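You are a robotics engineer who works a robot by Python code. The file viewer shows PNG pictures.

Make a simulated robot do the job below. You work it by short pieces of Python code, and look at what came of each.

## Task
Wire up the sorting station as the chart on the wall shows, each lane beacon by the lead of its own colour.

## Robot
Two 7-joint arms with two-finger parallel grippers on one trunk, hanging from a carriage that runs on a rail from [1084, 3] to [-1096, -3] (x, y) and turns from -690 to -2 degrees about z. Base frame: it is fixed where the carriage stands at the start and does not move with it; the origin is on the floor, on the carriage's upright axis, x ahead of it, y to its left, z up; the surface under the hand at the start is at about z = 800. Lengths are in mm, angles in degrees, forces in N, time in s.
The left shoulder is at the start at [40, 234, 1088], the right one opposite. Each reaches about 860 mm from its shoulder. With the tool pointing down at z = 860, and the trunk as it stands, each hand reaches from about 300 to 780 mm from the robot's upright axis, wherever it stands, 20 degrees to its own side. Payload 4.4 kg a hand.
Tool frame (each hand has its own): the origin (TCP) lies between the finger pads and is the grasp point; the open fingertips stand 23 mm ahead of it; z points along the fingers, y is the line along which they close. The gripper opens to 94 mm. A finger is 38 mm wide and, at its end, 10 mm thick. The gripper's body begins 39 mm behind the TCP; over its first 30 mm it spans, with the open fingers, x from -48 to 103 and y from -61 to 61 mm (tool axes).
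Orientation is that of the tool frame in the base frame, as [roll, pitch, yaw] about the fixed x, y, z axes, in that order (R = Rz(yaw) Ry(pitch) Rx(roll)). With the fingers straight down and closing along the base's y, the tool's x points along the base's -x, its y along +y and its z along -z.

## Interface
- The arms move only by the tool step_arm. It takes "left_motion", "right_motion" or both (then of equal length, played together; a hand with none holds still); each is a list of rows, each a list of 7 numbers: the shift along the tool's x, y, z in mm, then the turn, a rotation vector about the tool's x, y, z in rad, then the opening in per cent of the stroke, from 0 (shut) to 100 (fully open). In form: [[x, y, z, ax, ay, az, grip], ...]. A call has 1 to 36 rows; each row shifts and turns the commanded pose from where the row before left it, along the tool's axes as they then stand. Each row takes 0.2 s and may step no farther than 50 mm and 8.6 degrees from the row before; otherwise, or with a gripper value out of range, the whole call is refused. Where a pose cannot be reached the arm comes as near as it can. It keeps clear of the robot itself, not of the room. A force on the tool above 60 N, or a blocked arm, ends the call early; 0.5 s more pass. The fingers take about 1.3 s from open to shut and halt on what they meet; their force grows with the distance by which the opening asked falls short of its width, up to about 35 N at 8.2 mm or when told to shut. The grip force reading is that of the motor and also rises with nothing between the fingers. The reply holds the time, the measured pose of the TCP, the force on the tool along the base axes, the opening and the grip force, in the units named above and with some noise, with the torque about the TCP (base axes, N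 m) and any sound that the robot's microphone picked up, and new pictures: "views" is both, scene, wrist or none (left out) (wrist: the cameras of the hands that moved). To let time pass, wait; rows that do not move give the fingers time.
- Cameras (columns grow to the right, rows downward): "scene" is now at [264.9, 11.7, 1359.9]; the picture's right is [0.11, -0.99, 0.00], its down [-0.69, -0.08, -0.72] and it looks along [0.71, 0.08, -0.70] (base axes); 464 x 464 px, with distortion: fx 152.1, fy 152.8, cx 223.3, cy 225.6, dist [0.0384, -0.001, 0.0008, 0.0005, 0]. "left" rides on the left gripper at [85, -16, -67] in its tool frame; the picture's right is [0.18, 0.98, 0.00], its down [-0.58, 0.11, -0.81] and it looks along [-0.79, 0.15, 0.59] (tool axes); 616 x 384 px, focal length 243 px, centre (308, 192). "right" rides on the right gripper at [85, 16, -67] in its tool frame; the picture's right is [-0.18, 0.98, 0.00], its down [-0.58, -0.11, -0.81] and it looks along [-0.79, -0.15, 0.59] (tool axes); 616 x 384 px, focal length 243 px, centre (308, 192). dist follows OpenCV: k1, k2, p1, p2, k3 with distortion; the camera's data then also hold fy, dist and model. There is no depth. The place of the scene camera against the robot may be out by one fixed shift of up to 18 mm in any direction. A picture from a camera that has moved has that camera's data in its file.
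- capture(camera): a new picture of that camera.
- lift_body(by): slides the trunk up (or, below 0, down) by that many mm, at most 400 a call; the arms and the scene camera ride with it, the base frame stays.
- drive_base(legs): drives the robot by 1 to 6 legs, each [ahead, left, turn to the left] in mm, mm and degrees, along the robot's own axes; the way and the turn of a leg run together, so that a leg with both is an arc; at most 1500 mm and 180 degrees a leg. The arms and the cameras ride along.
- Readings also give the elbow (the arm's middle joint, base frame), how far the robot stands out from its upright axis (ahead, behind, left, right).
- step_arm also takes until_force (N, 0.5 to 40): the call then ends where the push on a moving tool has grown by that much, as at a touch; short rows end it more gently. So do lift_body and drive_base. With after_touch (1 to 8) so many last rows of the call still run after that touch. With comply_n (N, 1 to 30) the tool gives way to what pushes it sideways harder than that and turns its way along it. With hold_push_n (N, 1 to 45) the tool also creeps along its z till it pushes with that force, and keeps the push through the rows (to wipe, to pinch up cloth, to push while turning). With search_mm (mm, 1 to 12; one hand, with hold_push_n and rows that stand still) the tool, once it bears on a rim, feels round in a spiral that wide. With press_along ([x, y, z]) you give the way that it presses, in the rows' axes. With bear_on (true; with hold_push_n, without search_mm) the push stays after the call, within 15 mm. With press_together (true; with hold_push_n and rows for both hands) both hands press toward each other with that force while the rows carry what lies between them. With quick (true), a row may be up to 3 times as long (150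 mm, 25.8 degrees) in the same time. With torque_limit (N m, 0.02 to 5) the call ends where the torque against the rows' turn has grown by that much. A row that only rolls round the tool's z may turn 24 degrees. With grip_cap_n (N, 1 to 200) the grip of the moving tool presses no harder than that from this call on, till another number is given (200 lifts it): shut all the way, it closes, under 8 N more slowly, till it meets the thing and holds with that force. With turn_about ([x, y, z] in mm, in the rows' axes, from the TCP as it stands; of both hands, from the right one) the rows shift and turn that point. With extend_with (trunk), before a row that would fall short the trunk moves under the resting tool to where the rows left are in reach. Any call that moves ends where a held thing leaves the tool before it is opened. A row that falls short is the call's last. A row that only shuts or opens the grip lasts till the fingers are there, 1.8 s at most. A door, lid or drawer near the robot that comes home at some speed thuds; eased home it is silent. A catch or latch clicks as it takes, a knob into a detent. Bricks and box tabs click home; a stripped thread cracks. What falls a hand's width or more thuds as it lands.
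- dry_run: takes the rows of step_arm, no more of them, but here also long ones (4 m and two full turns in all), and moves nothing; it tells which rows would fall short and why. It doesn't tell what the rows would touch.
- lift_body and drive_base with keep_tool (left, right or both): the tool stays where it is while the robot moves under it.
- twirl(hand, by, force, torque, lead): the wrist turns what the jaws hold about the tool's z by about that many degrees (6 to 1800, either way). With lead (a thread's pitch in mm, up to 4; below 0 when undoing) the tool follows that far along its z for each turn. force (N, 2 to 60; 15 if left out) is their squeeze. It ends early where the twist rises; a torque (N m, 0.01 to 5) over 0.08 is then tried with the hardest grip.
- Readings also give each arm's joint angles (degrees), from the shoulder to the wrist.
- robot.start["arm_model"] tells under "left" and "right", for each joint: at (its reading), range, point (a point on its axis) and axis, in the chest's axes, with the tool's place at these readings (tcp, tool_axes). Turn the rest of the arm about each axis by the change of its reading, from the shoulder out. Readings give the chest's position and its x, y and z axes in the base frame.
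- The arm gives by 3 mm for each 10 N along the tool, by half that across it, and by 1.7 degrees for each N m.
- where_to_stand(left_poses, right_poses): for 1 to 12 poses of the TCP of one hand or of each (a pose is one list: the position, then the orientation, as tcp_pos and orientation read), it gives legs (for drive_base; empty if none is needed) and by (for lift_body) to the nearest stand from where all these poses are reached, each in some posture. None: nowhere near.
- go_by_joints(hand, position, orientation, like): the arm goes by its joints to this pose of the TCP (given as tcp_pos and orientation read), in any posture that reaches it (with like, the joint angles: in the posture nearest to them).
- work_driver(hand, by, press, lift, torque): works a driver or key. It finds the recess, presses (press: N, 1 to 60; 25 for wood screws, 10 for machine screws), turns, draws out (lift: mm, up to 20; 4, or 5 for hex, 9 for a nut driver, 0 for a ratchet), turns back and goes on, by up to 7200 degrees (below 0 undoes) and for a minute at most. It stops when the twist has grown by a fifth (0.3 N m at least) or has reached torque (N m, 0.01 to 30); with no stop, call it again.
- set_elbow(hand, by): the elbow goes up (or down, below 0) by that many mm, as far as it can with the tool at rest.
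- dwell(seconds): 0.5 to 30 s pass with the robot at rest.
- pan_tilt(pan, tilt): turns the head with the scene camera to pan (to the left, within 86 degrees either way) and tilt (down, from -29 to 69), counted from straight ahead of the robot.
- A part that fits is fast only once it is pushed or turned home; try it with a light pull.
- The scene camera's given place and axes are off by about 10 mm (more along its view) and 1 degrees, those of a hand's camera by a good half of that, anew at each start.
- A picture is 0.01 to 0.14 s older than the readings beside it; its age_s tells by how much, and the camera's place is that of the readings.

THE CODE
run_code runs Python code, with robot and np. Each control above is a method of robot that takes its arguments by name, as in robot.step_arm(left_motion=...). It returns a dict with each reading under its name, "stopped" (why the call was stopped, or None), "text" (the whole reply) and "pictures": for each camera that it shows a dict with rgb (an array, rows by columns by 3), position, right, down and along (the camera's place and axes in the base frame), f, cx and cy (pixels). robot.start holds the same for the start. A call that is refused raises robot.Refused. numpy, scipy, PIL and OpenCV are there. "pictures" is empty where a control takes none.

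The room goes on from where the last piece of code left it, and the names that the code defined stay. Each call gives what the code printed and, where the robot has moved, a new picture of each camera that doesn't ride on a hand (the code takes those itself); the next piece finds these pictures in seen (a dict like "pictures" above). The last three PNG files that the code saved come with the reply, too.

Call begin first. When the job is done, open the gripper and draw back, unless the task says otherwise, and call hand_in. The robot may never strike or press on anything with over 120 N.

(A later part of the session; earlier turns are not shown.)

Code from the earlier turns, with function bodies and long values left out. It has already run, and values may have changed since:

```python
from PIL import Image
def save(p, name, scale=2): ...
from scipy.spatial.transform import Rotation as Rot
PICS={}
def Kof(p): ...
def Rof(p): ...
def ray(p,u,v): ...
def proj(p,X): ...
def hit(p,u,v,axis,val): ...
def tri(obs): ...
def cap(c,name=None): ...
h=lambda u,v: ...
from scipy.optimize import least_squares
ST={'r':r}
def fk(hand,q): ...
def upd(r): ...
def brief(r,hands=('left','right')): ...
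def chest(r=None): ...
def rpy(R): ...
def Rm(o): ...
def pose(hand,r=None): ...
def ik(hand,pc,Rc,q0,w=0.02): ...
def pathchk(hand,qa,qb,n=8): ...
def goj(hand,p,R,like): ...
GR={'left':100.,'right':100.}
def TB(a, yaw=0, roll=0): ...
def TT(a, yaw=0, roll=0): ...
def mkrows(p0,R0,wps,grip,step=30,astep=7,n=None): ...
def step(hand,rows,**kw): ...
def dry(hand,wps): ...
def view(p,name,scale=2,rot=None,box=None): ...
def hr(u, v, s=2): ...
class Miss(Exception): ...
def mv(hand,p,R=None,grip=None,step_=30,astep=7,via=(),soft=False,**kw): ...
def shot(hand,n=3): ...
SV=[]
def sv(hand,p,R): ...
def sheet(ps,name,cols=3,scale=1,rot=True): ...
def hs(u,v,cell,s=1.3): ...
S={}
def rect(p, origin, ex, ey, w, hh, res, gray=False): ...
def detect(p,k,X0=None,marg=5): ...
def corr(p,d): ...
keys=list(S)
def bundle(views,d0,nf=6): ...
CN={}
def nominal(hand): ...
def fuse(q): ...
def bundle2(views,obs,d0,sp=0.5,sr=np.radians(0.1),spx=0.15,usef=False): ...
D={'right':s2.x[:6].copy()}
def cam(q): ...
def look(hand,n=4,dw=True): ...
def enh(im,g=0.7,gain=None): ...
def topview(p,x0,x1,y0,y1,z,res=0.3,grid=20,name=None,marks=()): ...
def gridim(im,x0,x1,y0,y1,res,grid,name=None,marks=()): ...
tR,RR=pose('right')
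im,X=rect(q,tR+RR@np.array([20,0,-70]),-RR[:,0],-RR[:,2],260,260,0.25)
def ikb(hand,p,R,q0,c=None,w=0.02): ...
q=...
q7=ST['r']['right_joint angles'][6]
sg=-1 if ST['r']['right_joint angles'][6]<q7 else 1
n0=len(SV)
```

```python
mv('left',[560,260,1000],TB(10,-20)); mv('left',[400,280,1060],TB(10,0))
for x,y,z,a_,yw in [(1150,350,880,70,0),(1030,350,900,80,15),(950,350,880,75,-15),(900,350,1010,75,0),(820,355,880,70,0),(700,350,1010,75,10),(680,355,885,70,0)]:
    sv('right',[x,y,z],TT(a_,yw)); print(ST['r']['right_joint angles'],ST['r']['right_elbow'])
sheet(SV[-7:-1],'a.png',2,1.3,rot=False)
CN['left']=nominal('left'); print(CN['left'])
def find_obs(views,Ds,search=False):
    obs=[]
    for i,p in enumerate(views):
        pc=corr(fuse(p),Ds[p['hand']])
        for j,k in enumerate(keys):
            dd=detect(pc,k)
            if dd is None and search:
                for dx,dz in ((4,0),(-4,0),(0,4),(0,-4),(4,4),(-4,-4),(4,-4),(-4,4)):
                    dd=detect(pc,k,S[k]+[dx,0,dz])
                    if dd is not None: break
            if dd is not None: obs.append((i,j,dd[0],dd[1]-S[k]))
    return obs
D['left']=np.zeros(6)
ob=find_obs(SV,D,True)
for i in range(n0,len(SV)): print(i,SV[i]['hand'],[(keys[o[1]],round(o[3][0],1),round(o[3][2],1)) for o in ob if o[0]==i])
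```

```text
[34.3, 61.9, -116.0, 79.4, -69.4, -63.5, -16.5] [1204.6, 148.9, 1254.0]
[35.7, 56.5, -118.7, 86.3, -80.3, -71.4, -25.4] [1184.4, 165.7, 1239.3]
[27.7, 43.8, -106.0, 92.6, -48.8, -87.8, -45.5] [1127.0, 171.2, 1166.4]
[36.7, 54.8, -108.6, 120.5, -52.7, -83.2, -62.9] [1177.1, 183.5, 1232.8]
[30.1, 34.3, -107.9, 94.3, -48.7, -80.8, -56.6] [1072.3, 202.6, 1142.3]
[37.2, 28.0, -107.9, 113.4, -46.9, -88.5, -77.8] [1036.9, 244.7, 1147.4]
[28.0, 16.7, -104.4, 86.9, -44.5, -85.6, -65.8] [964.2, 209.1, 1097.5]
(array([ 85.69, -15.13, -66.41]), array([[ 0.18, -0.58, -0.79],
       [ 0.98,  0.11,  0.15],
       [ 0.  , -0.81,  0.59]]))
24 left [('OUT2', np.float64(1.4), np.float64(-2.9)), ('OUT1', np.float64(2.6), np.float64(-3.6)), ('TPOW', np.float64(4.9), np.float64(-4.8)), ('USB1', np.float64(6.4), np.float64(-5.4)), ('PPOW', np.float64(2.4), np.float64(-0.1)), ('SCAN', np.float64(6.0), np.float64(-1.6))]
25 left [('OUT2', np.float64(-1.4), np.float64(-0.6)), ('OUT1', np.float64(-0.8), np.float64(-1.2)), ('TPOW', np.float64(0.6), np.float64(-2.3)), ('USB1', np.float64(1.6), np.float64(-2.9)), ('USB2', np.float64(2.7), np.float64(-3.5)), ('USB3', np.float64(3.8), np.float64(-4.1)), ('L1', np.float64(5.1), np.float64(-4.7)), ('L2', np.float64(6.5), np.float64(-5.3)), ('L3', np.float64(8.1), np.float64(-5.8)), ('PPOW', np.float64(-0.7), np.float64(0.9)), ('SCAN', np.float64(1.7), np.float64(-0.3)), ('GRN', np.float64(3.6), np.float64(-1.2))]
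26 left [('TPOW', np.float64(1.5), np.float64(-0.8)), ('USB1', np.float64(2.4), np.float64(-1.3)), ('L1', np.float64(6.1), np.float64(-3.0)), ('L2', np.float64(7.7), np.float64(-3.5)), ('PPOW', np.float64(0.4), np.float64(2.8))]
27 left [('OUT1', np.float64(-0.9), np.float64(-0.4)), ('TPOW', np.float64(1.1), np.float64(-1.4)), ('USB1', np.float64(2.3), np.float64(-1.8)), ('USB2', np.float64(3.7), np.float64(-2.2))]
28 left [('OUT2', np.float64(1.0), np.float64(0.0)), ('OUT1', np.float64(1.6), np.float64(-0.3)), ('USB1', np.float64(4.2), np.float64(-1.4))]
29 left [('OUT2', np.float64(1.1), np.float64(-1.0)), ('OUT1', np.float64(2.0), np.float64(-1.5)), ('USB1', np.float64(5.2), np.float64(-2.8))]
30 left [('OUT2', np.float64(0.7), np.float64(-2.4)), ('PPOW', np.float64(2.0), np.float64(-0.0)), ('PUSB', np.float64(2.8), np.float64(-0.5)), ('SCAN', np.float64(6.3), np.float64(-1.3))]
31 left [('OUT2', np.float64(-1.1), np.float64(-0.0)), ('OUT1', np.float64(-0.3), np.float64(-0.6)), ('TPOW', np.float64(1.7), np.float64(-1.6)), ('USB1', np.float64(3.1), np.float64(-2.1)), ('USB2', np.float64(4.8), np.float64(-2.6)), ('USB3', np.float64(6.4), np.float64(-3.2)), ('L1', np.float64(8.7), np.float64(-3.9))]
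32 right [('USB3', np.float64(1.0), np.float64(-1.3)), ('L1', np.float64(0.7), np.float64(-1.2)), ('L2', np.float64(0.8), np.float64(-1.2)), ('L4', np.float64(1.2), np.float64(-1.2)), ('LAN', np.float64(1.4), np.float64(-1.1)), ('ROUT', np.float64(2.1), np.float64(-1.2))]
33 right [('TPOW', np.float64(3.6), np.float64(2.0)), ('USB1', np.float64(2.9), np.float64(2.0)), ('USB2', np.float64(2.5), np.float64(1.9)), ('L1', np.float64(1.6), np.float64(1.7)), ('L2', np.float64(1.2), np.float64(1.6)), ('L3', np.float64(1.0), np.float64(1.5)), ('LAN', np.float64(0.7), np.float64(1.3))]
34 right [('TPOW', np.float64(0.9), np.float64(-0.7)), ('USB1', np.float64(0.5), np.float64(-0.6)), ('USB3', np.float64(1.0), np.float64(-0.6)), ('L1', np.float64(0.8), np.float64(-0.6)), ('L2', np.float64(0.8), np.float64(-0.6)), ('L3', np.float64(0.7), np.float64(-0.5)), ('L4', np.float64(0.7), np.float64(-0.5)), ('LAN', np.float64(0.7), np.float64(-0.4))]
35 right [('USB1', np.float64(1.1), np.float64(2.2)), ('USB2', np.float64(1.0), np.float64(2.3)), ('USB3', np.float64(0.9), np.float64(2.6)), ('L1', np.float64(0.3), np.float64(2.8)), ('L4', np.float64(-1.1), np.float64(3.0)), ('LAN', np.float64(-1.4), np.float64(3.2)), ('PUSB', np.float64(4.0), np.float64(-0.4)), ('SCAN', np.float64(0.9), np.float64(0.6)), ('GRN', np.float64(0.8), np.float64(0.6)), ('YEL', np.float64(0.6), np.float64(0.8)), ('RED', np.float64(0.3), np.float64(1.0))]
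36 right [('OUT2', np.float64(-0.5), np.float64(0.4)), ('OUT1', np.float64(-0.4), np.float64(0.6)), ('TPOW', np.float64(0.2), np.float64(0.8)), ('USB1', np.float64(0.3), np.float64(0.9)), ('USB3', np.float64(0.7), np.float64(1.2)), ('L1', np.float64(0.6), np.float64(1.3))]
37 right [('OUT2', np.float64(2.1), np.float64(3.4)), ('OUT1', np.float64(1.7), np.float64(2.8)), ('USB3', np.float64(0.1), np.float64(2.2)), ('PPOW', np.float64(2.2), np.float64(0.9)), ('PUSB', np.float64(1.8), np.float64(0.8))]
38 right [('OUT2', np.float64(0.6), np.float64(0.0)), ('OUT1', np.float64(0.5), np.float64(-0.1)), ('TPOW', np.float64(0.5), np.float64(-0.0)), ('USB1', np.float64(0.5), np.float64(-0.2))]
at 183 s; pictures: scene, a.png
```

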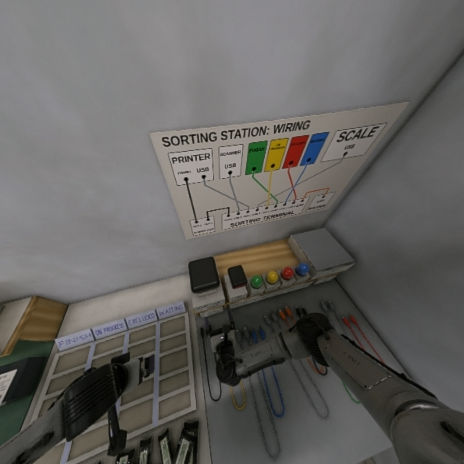

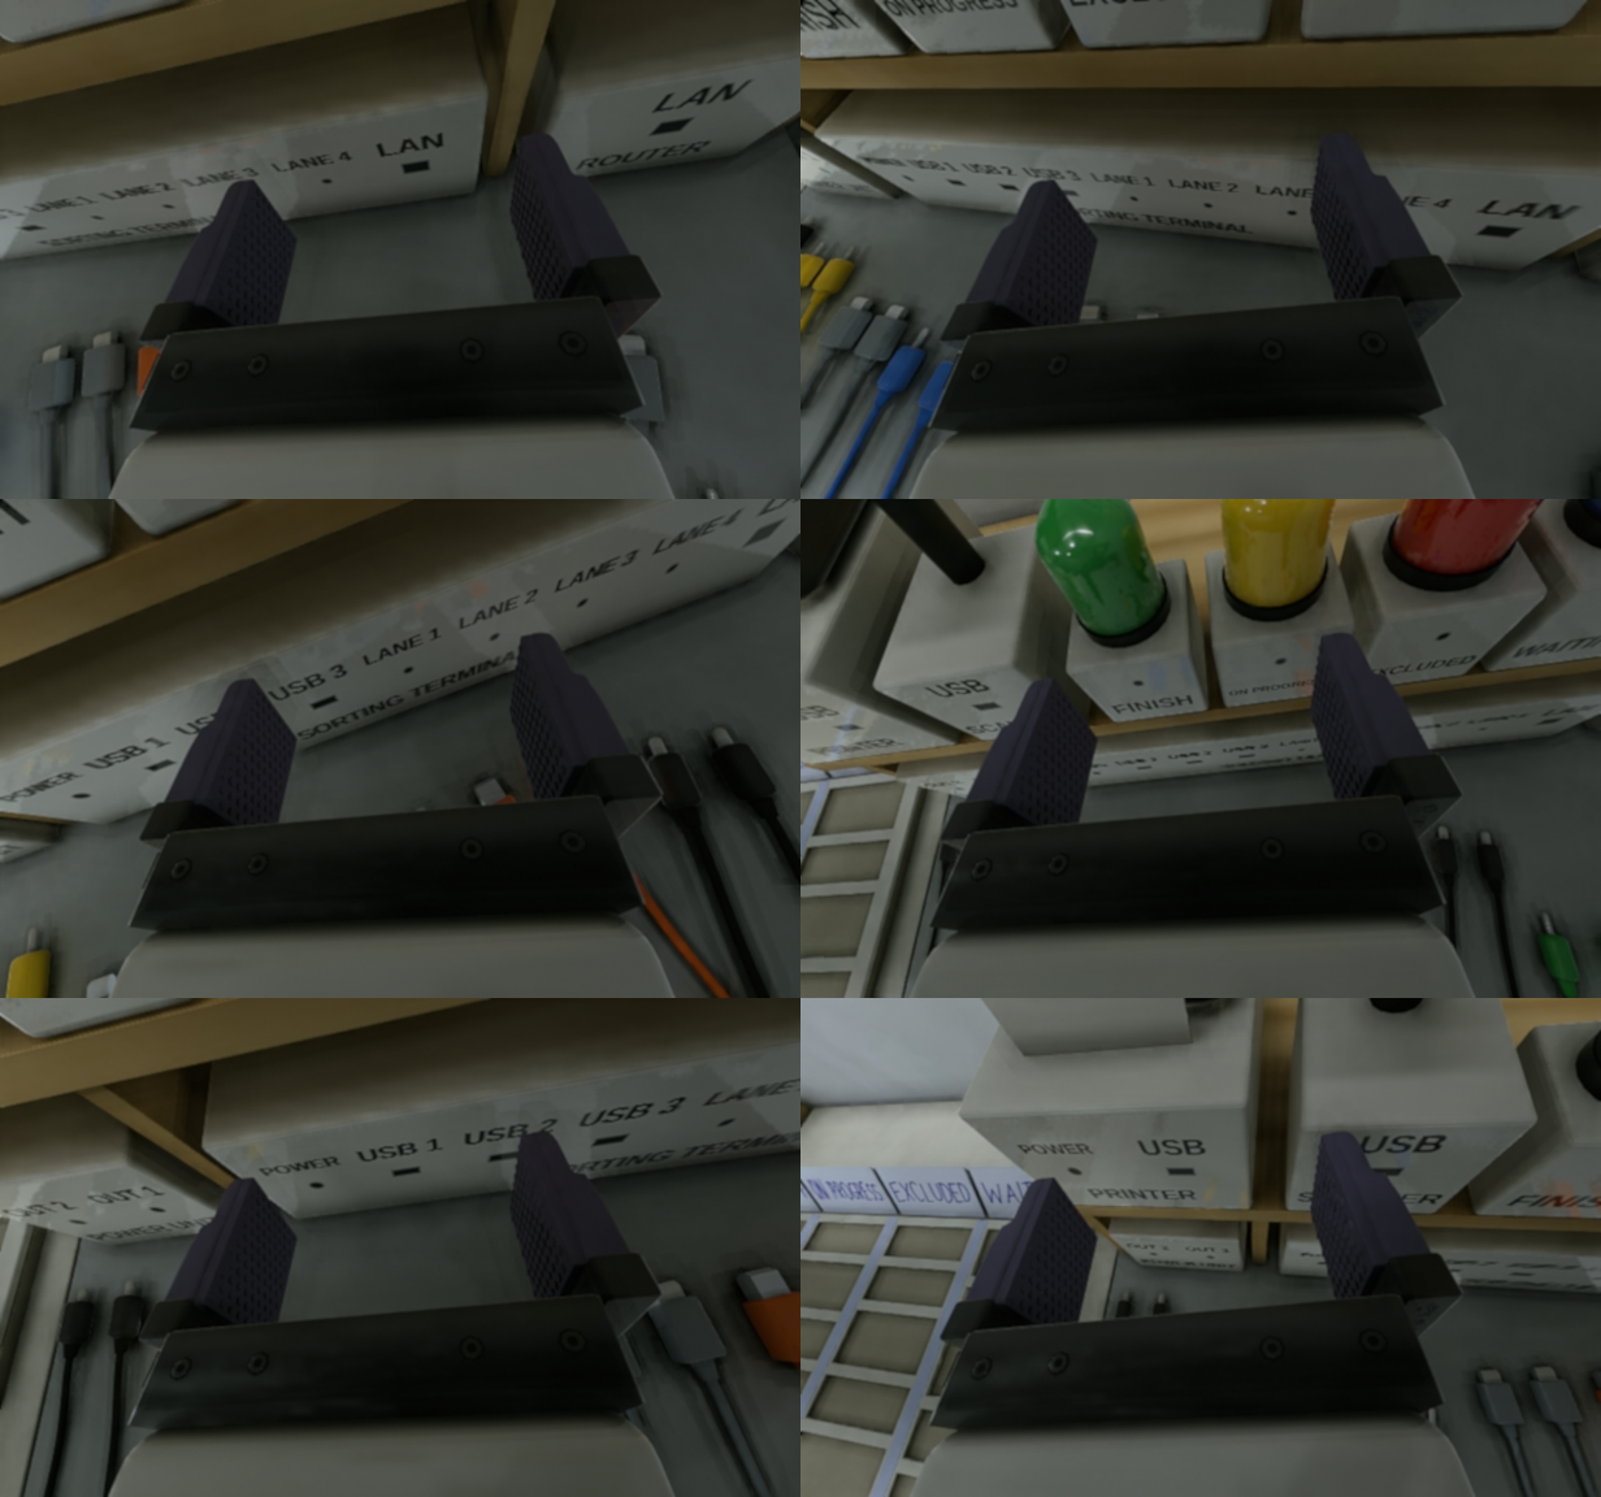

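```python
CN['right']=nominal('right')
def bundle3(views,obs,sp=0.4,sr=np.radians(0.05),spx=0.1):
    n=len(views); vs=[fuse(q) for q in views]
    I=np.array([o[0] for o in obs]);J=np.array([o[1] for o in obs]);UV=np.array([o[2] for o in obs])
    P0=np.array([v['position'] for v in vs]);R0=np.array([Rof(v) for v in vs]); Hn=np.array([0 if v['hand']=='right' else 1 for v in vs])
    def f(x):
        d=x[:12].reshape(2,6)[Hn];P=x[12:72].reshape(-1,3);E=x[72:].reshape(n,6)
        R=Rot.from_rotvec(E[:,3:]*sr).as_matrix()@R0
        C=P0+E[:,:3]*sp+np.einsum('nij,nj->ni',R,d[:,:3]); R=R@Rot.from_rotvec(d[:,3:]).as_matrix()
        c=np.einsum('nij,ni->nj',R[I],P[J]-C[I])
        uv=242.6*c[:,:2]/c[:,2:]+[308,192]
        e=((uv-UV)/spx).ravel(); e=np.sign(e)*np.sqrt(2*4*(np.sqrt(1+e*e/4)-1))
        return np.r_[e,E.ravel()]
    s=least_squares(f,np.r_[D['right'],D['left'],np.array([S[k] for k in keys]).ravel(),np.zeros(6*n)],x_scale='jac')
    return s,np.sqrt(np.diag(np.linalg.inv(s.jac.T@s.jac)))
for it in range(2):
    ob=find_obs(SV,D,it==0); s3,sd=bundle3(SV,ob)
    D['right']=s3.x[:6].copy();D['left']=s3.x[6:12].copy()
    for j,k in enumerate(keys): S[k]=s3.x[12:72].reshape(-1,3)[j].copy()
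    print(len(ob),'px',np.sqrt(np.mean(s3.fun[:2*len(ob)]**2))*.1,'E',s3.x[72:].reshape(-1,6).std(0))
for hd,o in (('right',0),('left',6)): print(hd,s3.x[o:o+3],np.degrees(s3.x[o+3:o+6]),'sd',sd[o:o+3],np.degrees(sd[o+3:o+6]))
for k in keys: print(k,S[k])
print(sd[12:15])
def HEof(hand):
    t,R=CN[hand]; return t+R@D[hand][:3], R@Rot.from_rotvec(D[hand][3:]).as_matrix()
print(HEof('right')[0],HEof('left')[0])
FREE=set(keys)
def localize(p,use=None,verbose=False):
    # refine a calibrated camera pose with the free sockets; adds 'tcpv','Rv'
    ob=[]
    for k in (use or FREE):
        dd=detect(p,k)
        if dd is not None and np.linalg.norm(dd[1]-S[k])<5: ob.append((k,dd[0]))
    o=dict(p)
    if ob:
        X=np.array([S[k] for k,_ in ob]);UV=np.array([u for _,u in ob]);R0=Rof(p)
        def mk(x): return p['position']+x[:3]*0.45,Rot.from_rotvec(x[3:]*np.radians(0.06)).as_matrix()@R0
        def f(x):
            C,R=mk(x); c=(X-C)@R; return np.r_[((p['f']*c[:,:2]/c[:,2:]+[308,192]-UV)/0.15).ravel(),x]
        s=least_squares(f,np.zeros(6),loss='soft_l1',f_scale=2.); C,R=mk(s.x)
        o['position']=C; o['right'],o['down'],o['along']=R.T
        if verbose: print('loc',[k for k,_ in ob],'shift',s.x[:3]*.45,'res',np.abs(s.fun[:-6]).max()*.15)
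    t,Rh=HEof(p['hand']); o['Rv']=Rof(o)@Rh.T; o['tcpv']=o['position']-o['Rv']@t; o['nobs']=len(ob)
    return o
```

```text
291 px 0.08135977425566988 E [0.8  1.08 0.95 0.52 0.78 0.67]
273 px 0.04842275441666862 E [0.71 0.86 0.93 0.49 0.67 0.66]
right [ 2.15 -0.21 -2.4 ] [-0.03  0.69  0.29] sd [0.09 0.17 0.27] [0.02 0.02 0.02]
left [0.99 0.57 3.74] [-0.04  0.14 -0.45] sd [0.2  0.25 0.29] [0.03 0.03 0.03]
OUT2 [625.38 401.43 842.06]
OUT1 [679.4  401.64 842.  ]
TPOW [775.54 401.88 842.  ]
USB1 [823.57 401.98 842.  ]
USB2 [871.58 402.07 842.07]
USB3 [919.66 402.19 842.07]
L1 [967.61 402.3  842.04]
L2 [1015.62  402.43  842.05]
L3 [1063.62  402.64  842.07]
L4 [1111.6   402.78  842.06]
LAN [1159.59  402.93  841.99]
ROUT [1278.64  403.34  841.86]
PPOW [622.32 401.27 977.26]
PUSB [682.38 401.44 977.27]
SCAN [777.46 401.68 977.28]
GRN [867.55 401.91 977.26]
YEL [941.56 402.1  977.19]
RED [1015.52  402.27  977.2 ]
BLU [1089.48  402.56  977.16]
SCAL [1247.55  403.06  977.09]
[0.15 0.24 0.27]
[ 86.29  19.24 -68.21] [ 82.58 -13.54 -64.65]
at 183 s; pictures: none, as the robot has not moved
```

```python
def est(hand):
    # best pose estimate from the TCP and camera readings
    upd(robot.dwell(seconds=0.5)); p=robot.capture(camera=hand)['pictures'][hand]
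    t,R=pose(hand); tn,Rn=CN[hand]
    R2=Rof(p)@Rn.T; Rm_=Rot.from_matrix([R,R2]).mean().as_matrix()
    return 0.5*(t+p['position']-Rm_@tn),Rm_
def rel(hand,d,Rto=None,grip=None,step_=20,n=None,R0=None,hold=0,**kw):
    R0=pose(hand)[1] if R0 is None else R0
    if grip is not None: GR[hand]=grip
    rows=mkrows(np.zeros(3),R0,[(np.array(d,float),R0 if Rto is None else Rto)],GR[hand],step_,7,n)
    rows+=[[0,0,0,0,0,0,GR[hand]]]*hold
    return upd(robot.step_arm(**{hand+'_motion':rows},views='none',**kw))
def setgrip(hand,mm,**kw):
    GR[hand]=float(np.clip(mm/94*100,0,100))
    return upd(robot.step_arm(**{hand+'_motion':[[0,0,0,0,0,0,GR[hand]]]},views='none',**kw))
mv('right',[635,330,880],TT(60))
p=localize(look('right'),verbose=True); print(p['tcpv'],pose('right')[0])
view(p,'a.png',2); topview(p,560,720,290,400,810,0.15,10,'b.png')
```

```text
loc ['OUT1', 'TPOW', 'OUT2'] shift [-0.53  0.23 -0.08] res 0.027184780656355656
[634.68 330.88 879.69] [636.5 330.3 879.1]
at 184 s; pictures: scene, a.png, b.png
```

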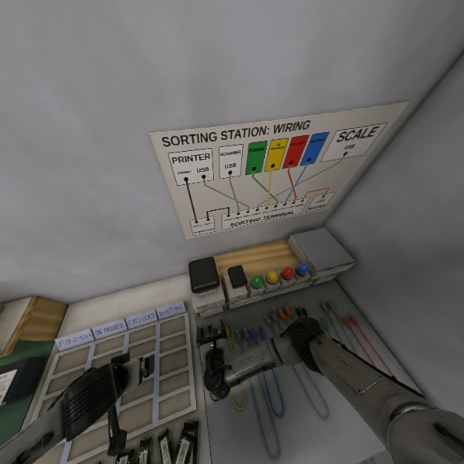

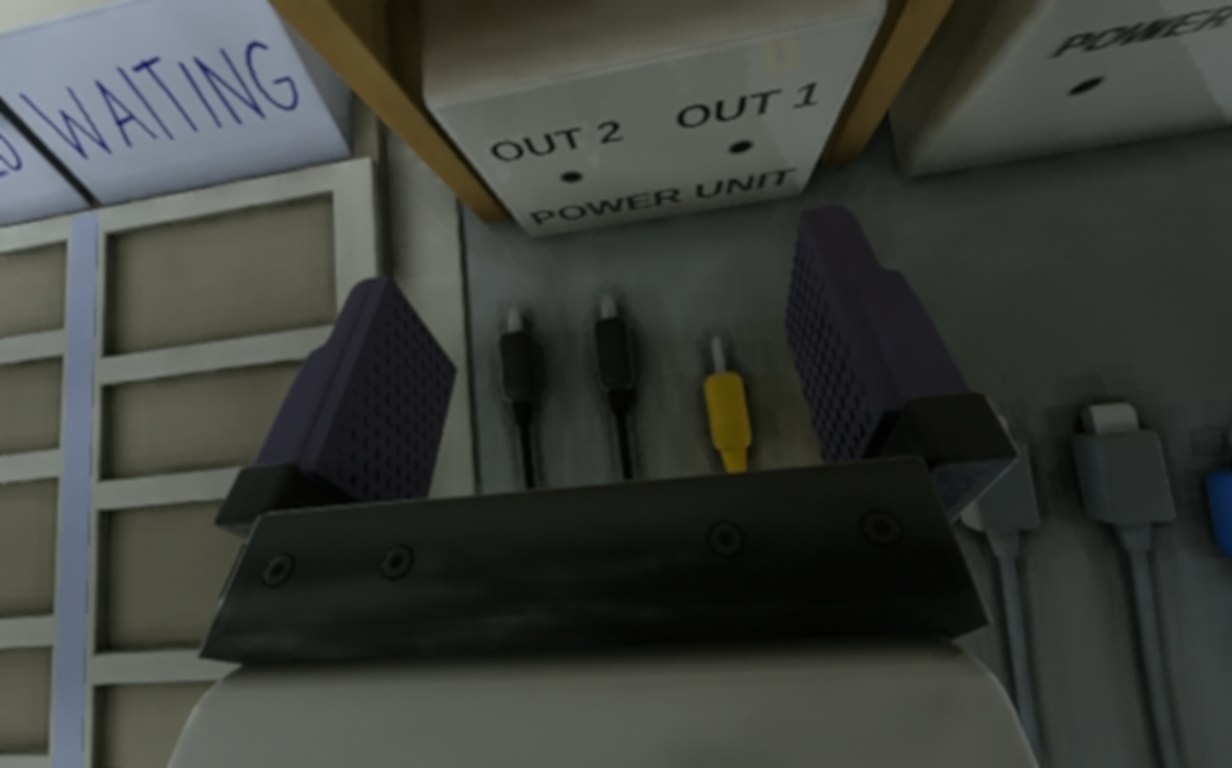

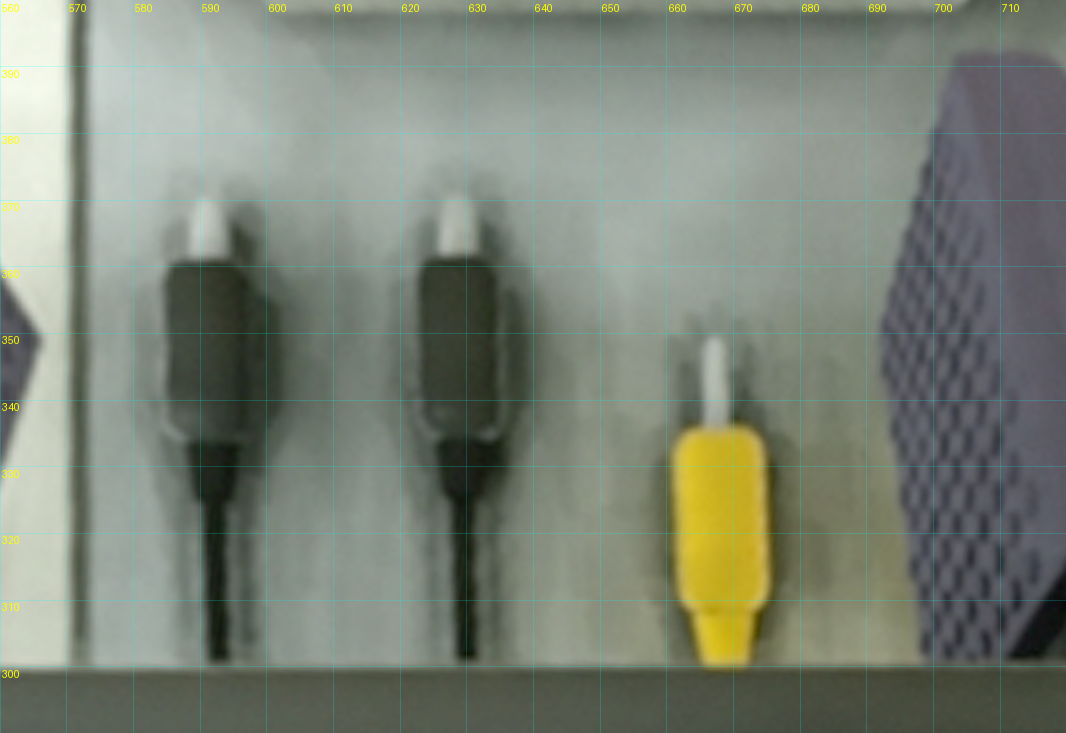

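```python
setgrip('right',25)
Rg=TT(60,1.0)
t,R=p['tcpv'],p['Rv']
r=upd(robot.step_arm(right_motion=mkrows(t,R,[([628.8,330.4,836],Rg)],GR['right'],15),views='none'))
p=localize(look('right'),verbose=True); print(p['tcpv'],est('right')[0],rpy(p['Rv']),rpy(Rg))
view(p,'a.png',2)
r=rel('right',[0,0,-12],n=12,until_force=3); print(r['text'])
p=localize(look('right'),verbose=True); print(p['tcpv'],est('right')[0],ST['r']['right_force'])
view(p,'b.png',2)
```

```text
loc ['OUT2'] shift [ 0.7  -0.48 -0.56] res 0.034167367556278805
[628.07 330.89 835.8 ] [627.32 331.39 836.38] [179.87 -60.19  90.76] [-180.  -60.   91.]
t: 190.4
left_tcp_pos: [401.4, 279.9, 1060.2]
left_orientation: [179.6, 10.0, -90.3]
left_force: [-0.8, -0.4, -1.3]
left_wrist_torque: [-0.01, 0.02, 0.01]
left_width: 94.0
left_grip_force: 0.1
left_joint angles: [21.5, 61.7, -62.4, 140.8, 35.3, -86.6, 71.2]
left_elbow: [102.1, 124.8, 1246.4]
right_tcp_pos: [628.0, 330.2, 828.0]
right_orientation: [179.9, -60.2, 90.8]
right_force: [0.1, -0.4, 0.6]
right_wrist_torque: [0.01, 0.03, 0.02]
right_width: 24.6
right_grip_force: 0.1
right_joint angles: [24.2, 7.7, -103.4, 73.8, -37.5, -78.7, -65.0]
right_elbow: [908.3, 189.0, 1083.2]
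right joints allow a turn about the tool's z of: [260.0, -130.0]
trunk travel left (down, up): [-565.0, 205.0]
robot x, y, heading: [650.8, 4.3, 90.3]
stands out: [358.0, 94.0, 624.0, 330.0]
chest position: [654.4, 2.0, 1427.9]
chest axes: [[-0.0077, 1.0, 0.0], [-1.0, -0.0077, 0.0], [0.0, 0.0, 1.0]]
head pan, tilt: [-15.1, 50.1]
stopped in row 10 (right hand): the force on the tool changed by as much as was asked; the commanded pose now lies on the row's line, as far along as the tool got
loc ['OUT2'] shift [-0.72  0.26  0.4 ] res 0.030914395931233685
[628.69 330.51 827.87] [629.44 330.14 827.42] [-0.3, 0.3, 0.1]
at 191 s; pictures: scene, a.png, b.png
```

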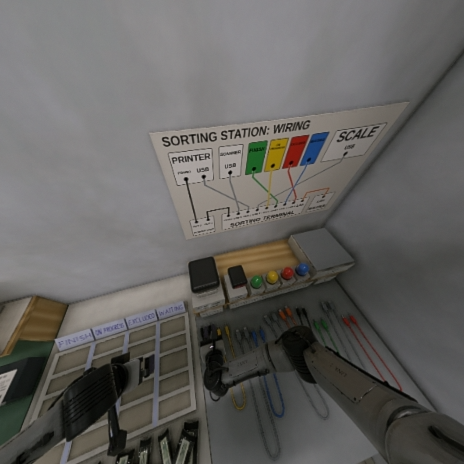

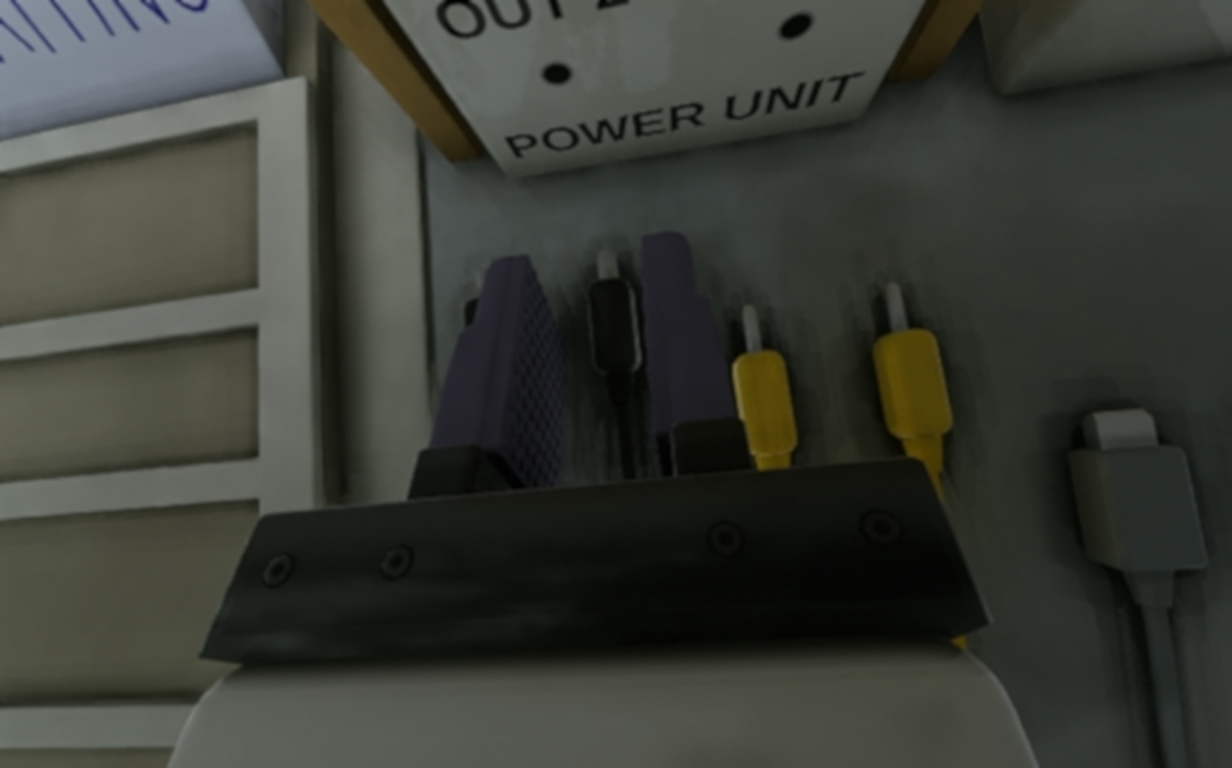

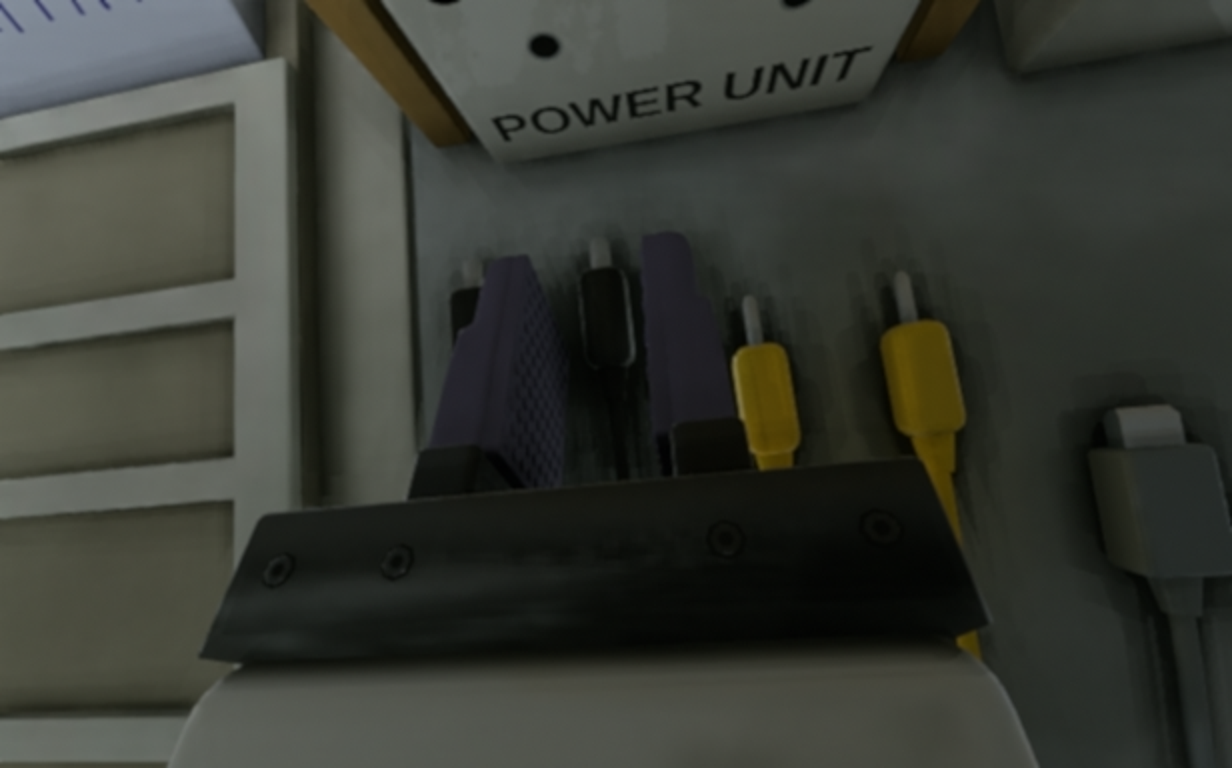

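```python
r=setgrip('right',0); print(r['right_width'],r['right_grip_force'],r['right_force'],r['stopped'])
pg=localize(look('right'),verbose=True); print(pg['tcpv'],ST['r']['right_width'],ST['r']['right_grip_force'],ST['r']['right_force'])
r=rel('right',[-3,10,37],Rto=TT(60,0.15),R0=Rg,step_=8)
ph=localize(look('right'),verbose=True); print(ph['tcpv'],ST['r']['right_width'],ST['r']['right_grip_force'],ST['r']['right_force'])
I=Image.new('RGB',(1200,700))
for i,q in enumerate((pg,ph)): I.paste(Image.fromarray(enh(q['rgb'][80:255,230:380])).resize((600,700),Image.BICUBIC),(600*i,0))
I.save('a.png')
print(dry('left',[([500,300,920],TB(30,-75))]))
mv('left',[500,300,920],TB(30,-75),via=[([450,290,1000],TB(20,-50))]); brief(ST['r'],['left'])
ql=localize(look('left'),verbose=True); view(ql,'b.png',2,180)
```

```text
11.7 34.7 [0.2, -0.2, 0.9] None
loc ['OUT2'] shift [0.09 0.16 0.12] res 0.008554577587574386
[627.59 330.45 828.5 ] 11.7 35.0 [-0.2, 1.1, 0.6]
loc ['OUT1', 'OUT2'] shift [ 0.07  0.33 -0.16] res 0.061054703498029994
[625.76 340.83 865.63] 11.7 34.4 [0.4, 0.2, 0.0]
every row is in reach
t 199.3 stopped None base [650.8, 4.3, 90.3] chest [653.9, 2.8, 1427.2] out [368.0, 94.0, 575.0, 340.0]
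  left [499.6, 298.7, 921.1] [-179.8, 30.0, -164.7] F [-0.6, -0.5, -0.7] w 94.0 gf 0.1 q [29.1, 51.0, -85.1, 113.8, 38.2, -38.9, -4.8] elb [148.8, 167.5, 1201.1]
loc ['OUT2'] shift [0.01 0.03 0.06] res 0.008226601171401171
at 200 s; pictures: scene, a.png, b.png
```

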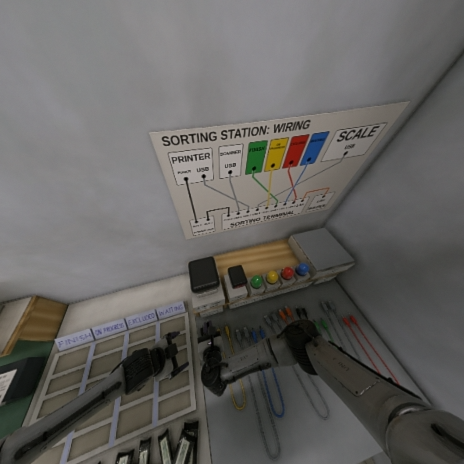

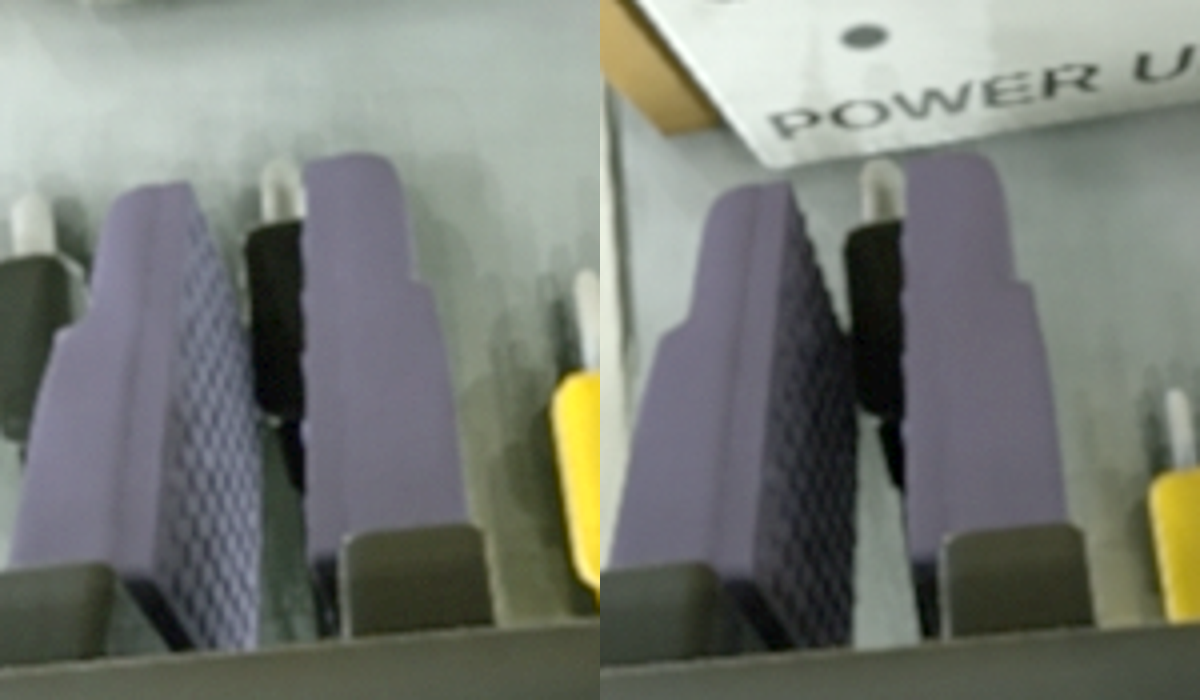

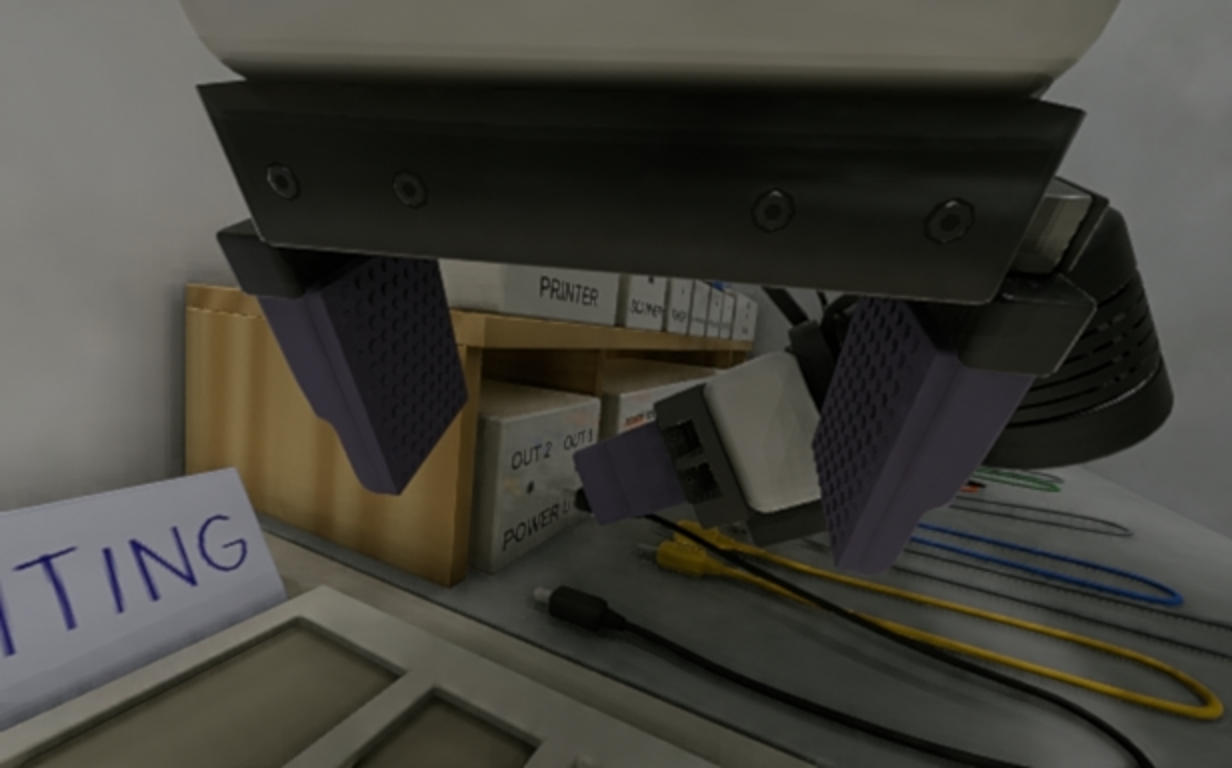

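```python
def sideview(p,x,y0,y1,z0,z1,res=0.1,name=None,marks=(),grid=5):
    im,X=rect(p,[x,(y0+y1)/2,(z0+z1)/2],[0,1,0],[0,0,1],y1-y0,z1-z0,res)
    return gridim(enh(im),y0,y1,z0,z1,res,grid,name,marks)
ql=localize(look('left',8))
I1=sideview(ql,625.7,320,410,820,880,0.1,marks=[S['OUT2'][1:]])
I2=sideview(ql,591,310,400,785,830,0.1)
I=Image.new('RGB',(900,1050)); I.paste(I1,(0,0)); I.paste(I2,(0,600)); I.save('a.png')
topview(ph,605,645,345,400,843,0.06,5,'b.png')
print(ql['position'])
```

```text
[402.57 257.83 936.11]
at 200 s; pictures: scene, a.png, b.png
```

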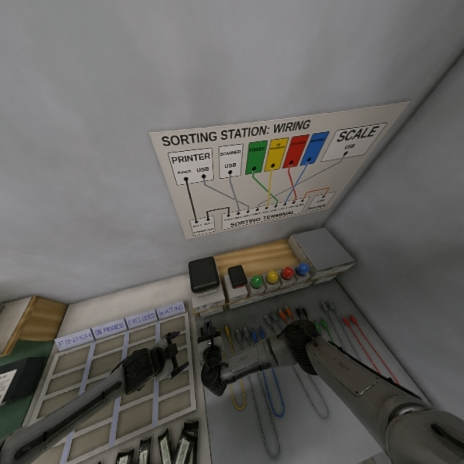

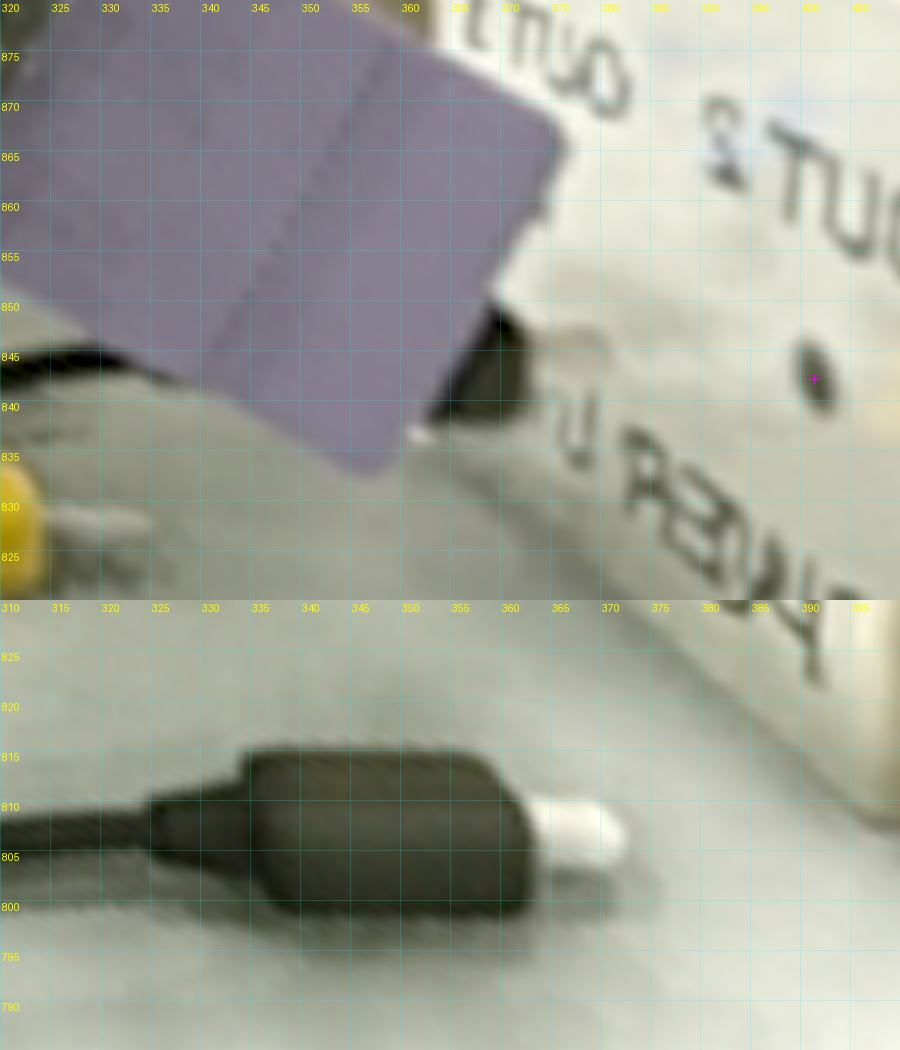

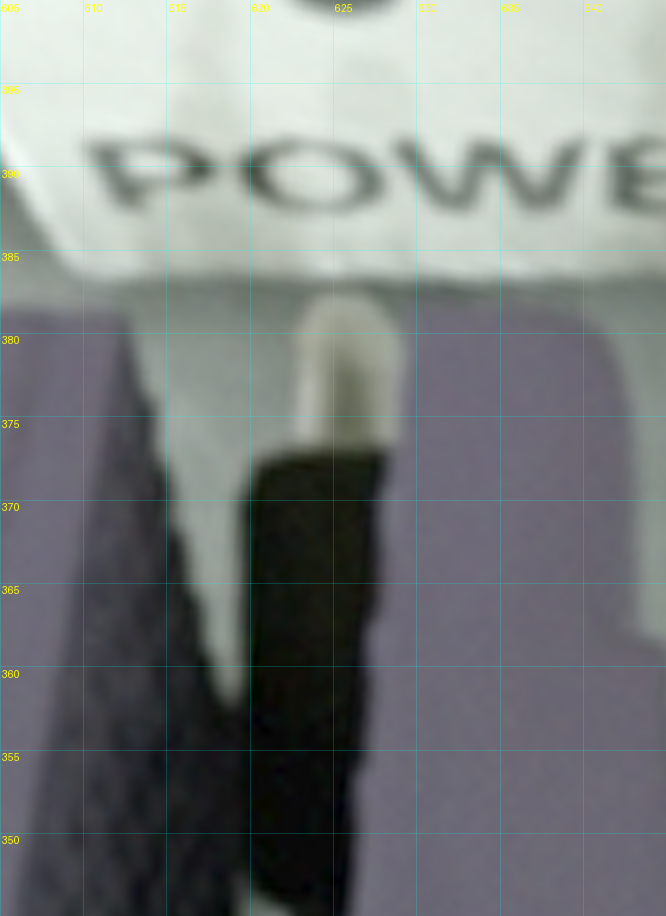

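```python
Ri=TT(60,0.15)
r=rel('right',[-0.4,15,-2.0],R0=Ri,step_=8)
p=localize(look('right'),verbose=True); print(p['tcpv'],rpy(p['Rv']))
ql=localize(look('left',6)); I1=sideview(ql,625.5,360,410,825,865,0.07,marks=[S['OUT2'][1:]])
I2=topview(p,605,645,370,410,842,0.07,5,marks=[S['OUT2'][:2]])
I=Image.new('RGB',(1300,600)); I.paste(I1,(0,0)); I.paste(I2,(720,0)); I.save('a.png')
```

```text
loc ['OUT1', 'OUT2'] shift [-0.47 -0.07  0.06] res 0.09785905974530351
[624.51 355.55 863.29] [179.87 -60.14  90.22]
at 202 s; pictures: scene, a.png
```

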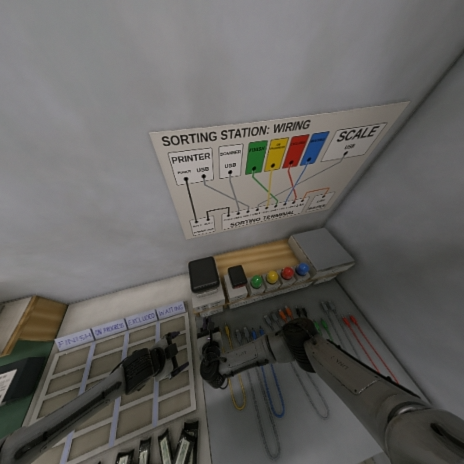

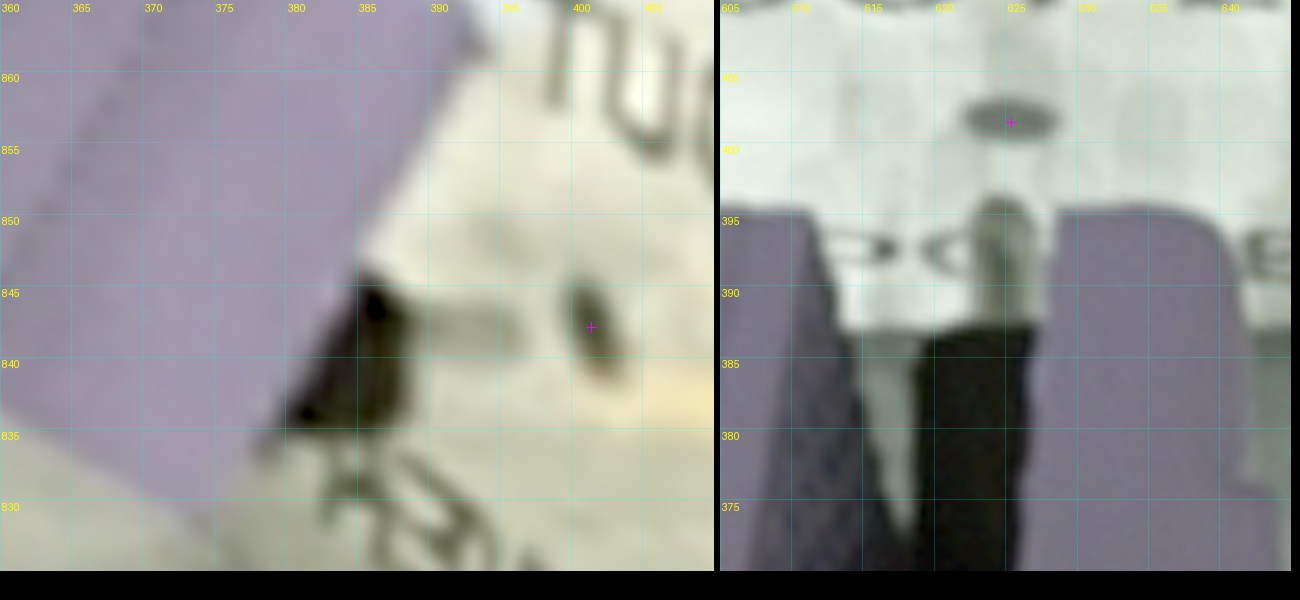

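```python
def extra(r): 
    return [l for l in r['text'].split('\n') if not(l.startswith(('left_','right_','t:','trunk','robot x','stands','chest','head','right joints','left joints')))]
r=rel('right',[0.7,2,0.3],R0=Ri)
r=rel('right',[0,16,0],R0=Ri,n=16,until_force=7); print(extra(r),r['right_force'],r['right_tcp_pos'])
p=localize(look('right'),verbose=True); print(p['tcpv'],ST['r']['right_force'])
ql=localize(look('left',6)); I1=sideview(ql,625.5,360,410,825,865,0.07,marks=[S['OUT2'][1:]])
I2=topview(p,605,645,370,410,842,0.07,5,marks=[S['OUT2'][:2]])
I=Image.new('RGB',(1300,600)); I.paste(I1,(0,0)); I.paste(I2,(720,0)); I.save('a.png')
```

```text
["stopped in row 12 (right hand): the force on the tool changed by as much as was asked; the commanded pose now lies on the row's line, as far along as the tool got"] [-1.0, -2.4, 0.6] [626.9, 364.6, 863.8]
loc ['OUT1'] shift [-0.59  0.11 -0.09] res 0.028649358378743273
[625.25 364.86 863.27] [-0.9, -1.3, 0.5]
at 207 s; pictures: scene, a.png
```

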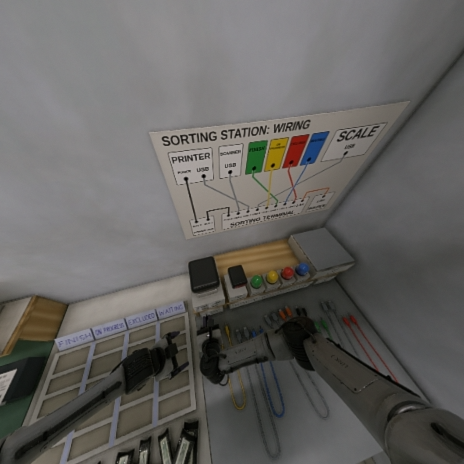

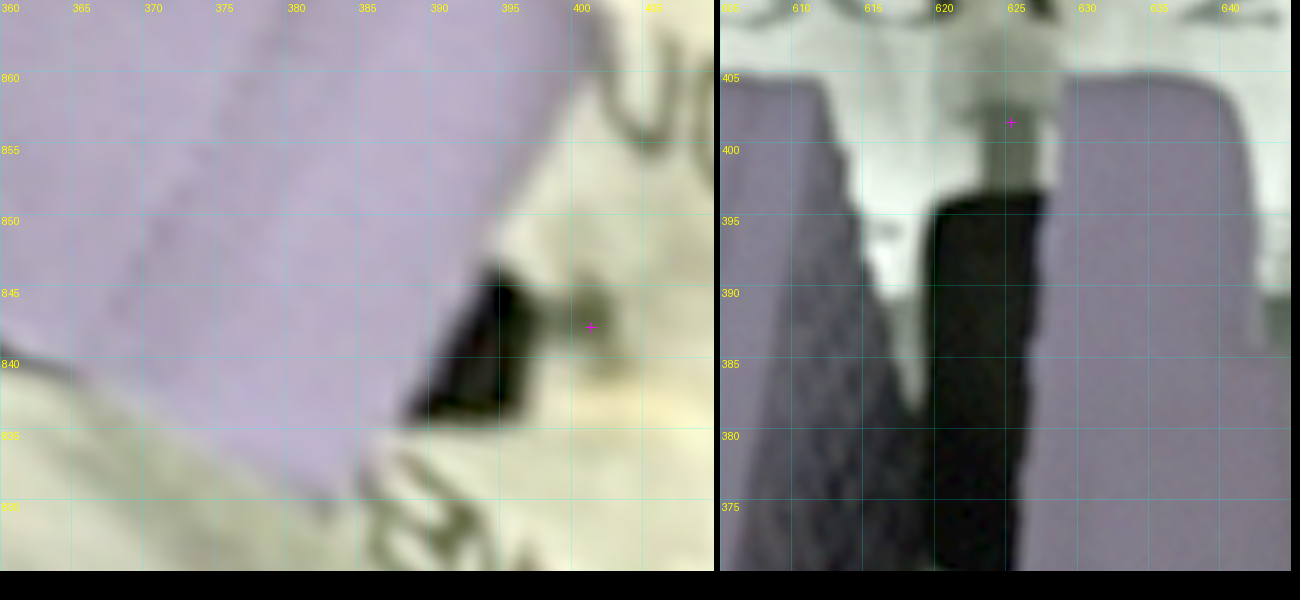

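```python
for i in range(12):
    r=rel('right',[0,1.0,0],R0=Ri,hold=2); e=est('right')[0]
    print(i,e,ST['r']['right_force'],ST['r']['right_wrist_torque'],extra(r))
    if ST['r']['right_force'][1]<-22: break
p=localize(look('right'),verbose=True); print(p['tcpv'],ST['r']['right_force'])
ql=localize(look('left',6)); I1=sideview(ql,625.5,360,410,825,865,0.07,marks=[S['OUT2'][1:]])
I2=topview(p,605,645,370,410,842,0.07,5,marks=[S['OUT2'][:2]])
I=Image.new('RGB',(1300,600)); I.paste(I1,(0,0)); I.paste(I2,(720,0)); I.save('a.png')
```

```text
0 [625.39 364.62 863.84] [-0.1, -3.3, 0.3] [0.0, -0.04, 0.02] []
1 [624.76 364.14 863.78] [-0.3, -4.0, 0.6] [-0.06, -0.02, 0.01] []
2 [624.67 364.23 863.82] [0.4, -6.1, 1.3] [-0.05, 0.0, -0.02] []
3 [624.68 364.42 863.81] [0.8, -6.6, 2.7] [-0.04, -0.03, 0.0] []
4 [625.24 365.95 863.99] [0.1, -8.7, 3.8] [-0.07, -0.01, 0.0] []
5 [625.2  366.08 863.99] [0.6, -9.2, 3.4] [-0.09, -0.04, -0.04] []
6 [624.57 365.55 863.45] [-0.2, -10.8, 3.2] [-0.12, 0.01, -0.04] []
7 [624.45 366.74 863.83] [1.2, -11.2, 4.3] [-0.04, -0.02, -0.06] []
8 [624.61 368.69 863.37] [0.4, -8.8, 3.7] [-0.05, -0.01, -0.03] []
9 [625.03 369.97 863.58] [0.5, -9.0, 3.1] [-0.04, -0.04, -0.03] ['heard: snap']
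10 [625.23 370.61 863.63] [0.2, -10.5, 3.9] [-0.05, 0.0, 0.0] []
11 [624.85 370.65 863.14] [0.5, -10.5, 4.0] [-0.03, 0.02, 0.01] []
loc ['OUT1'] shift [0.13 0.26 0.12] res 0.016102731674806137
[625.01 370.96 863.27] [1.1, -10.4, 4.3]
at 222 s; pictures: scene, a.png
```

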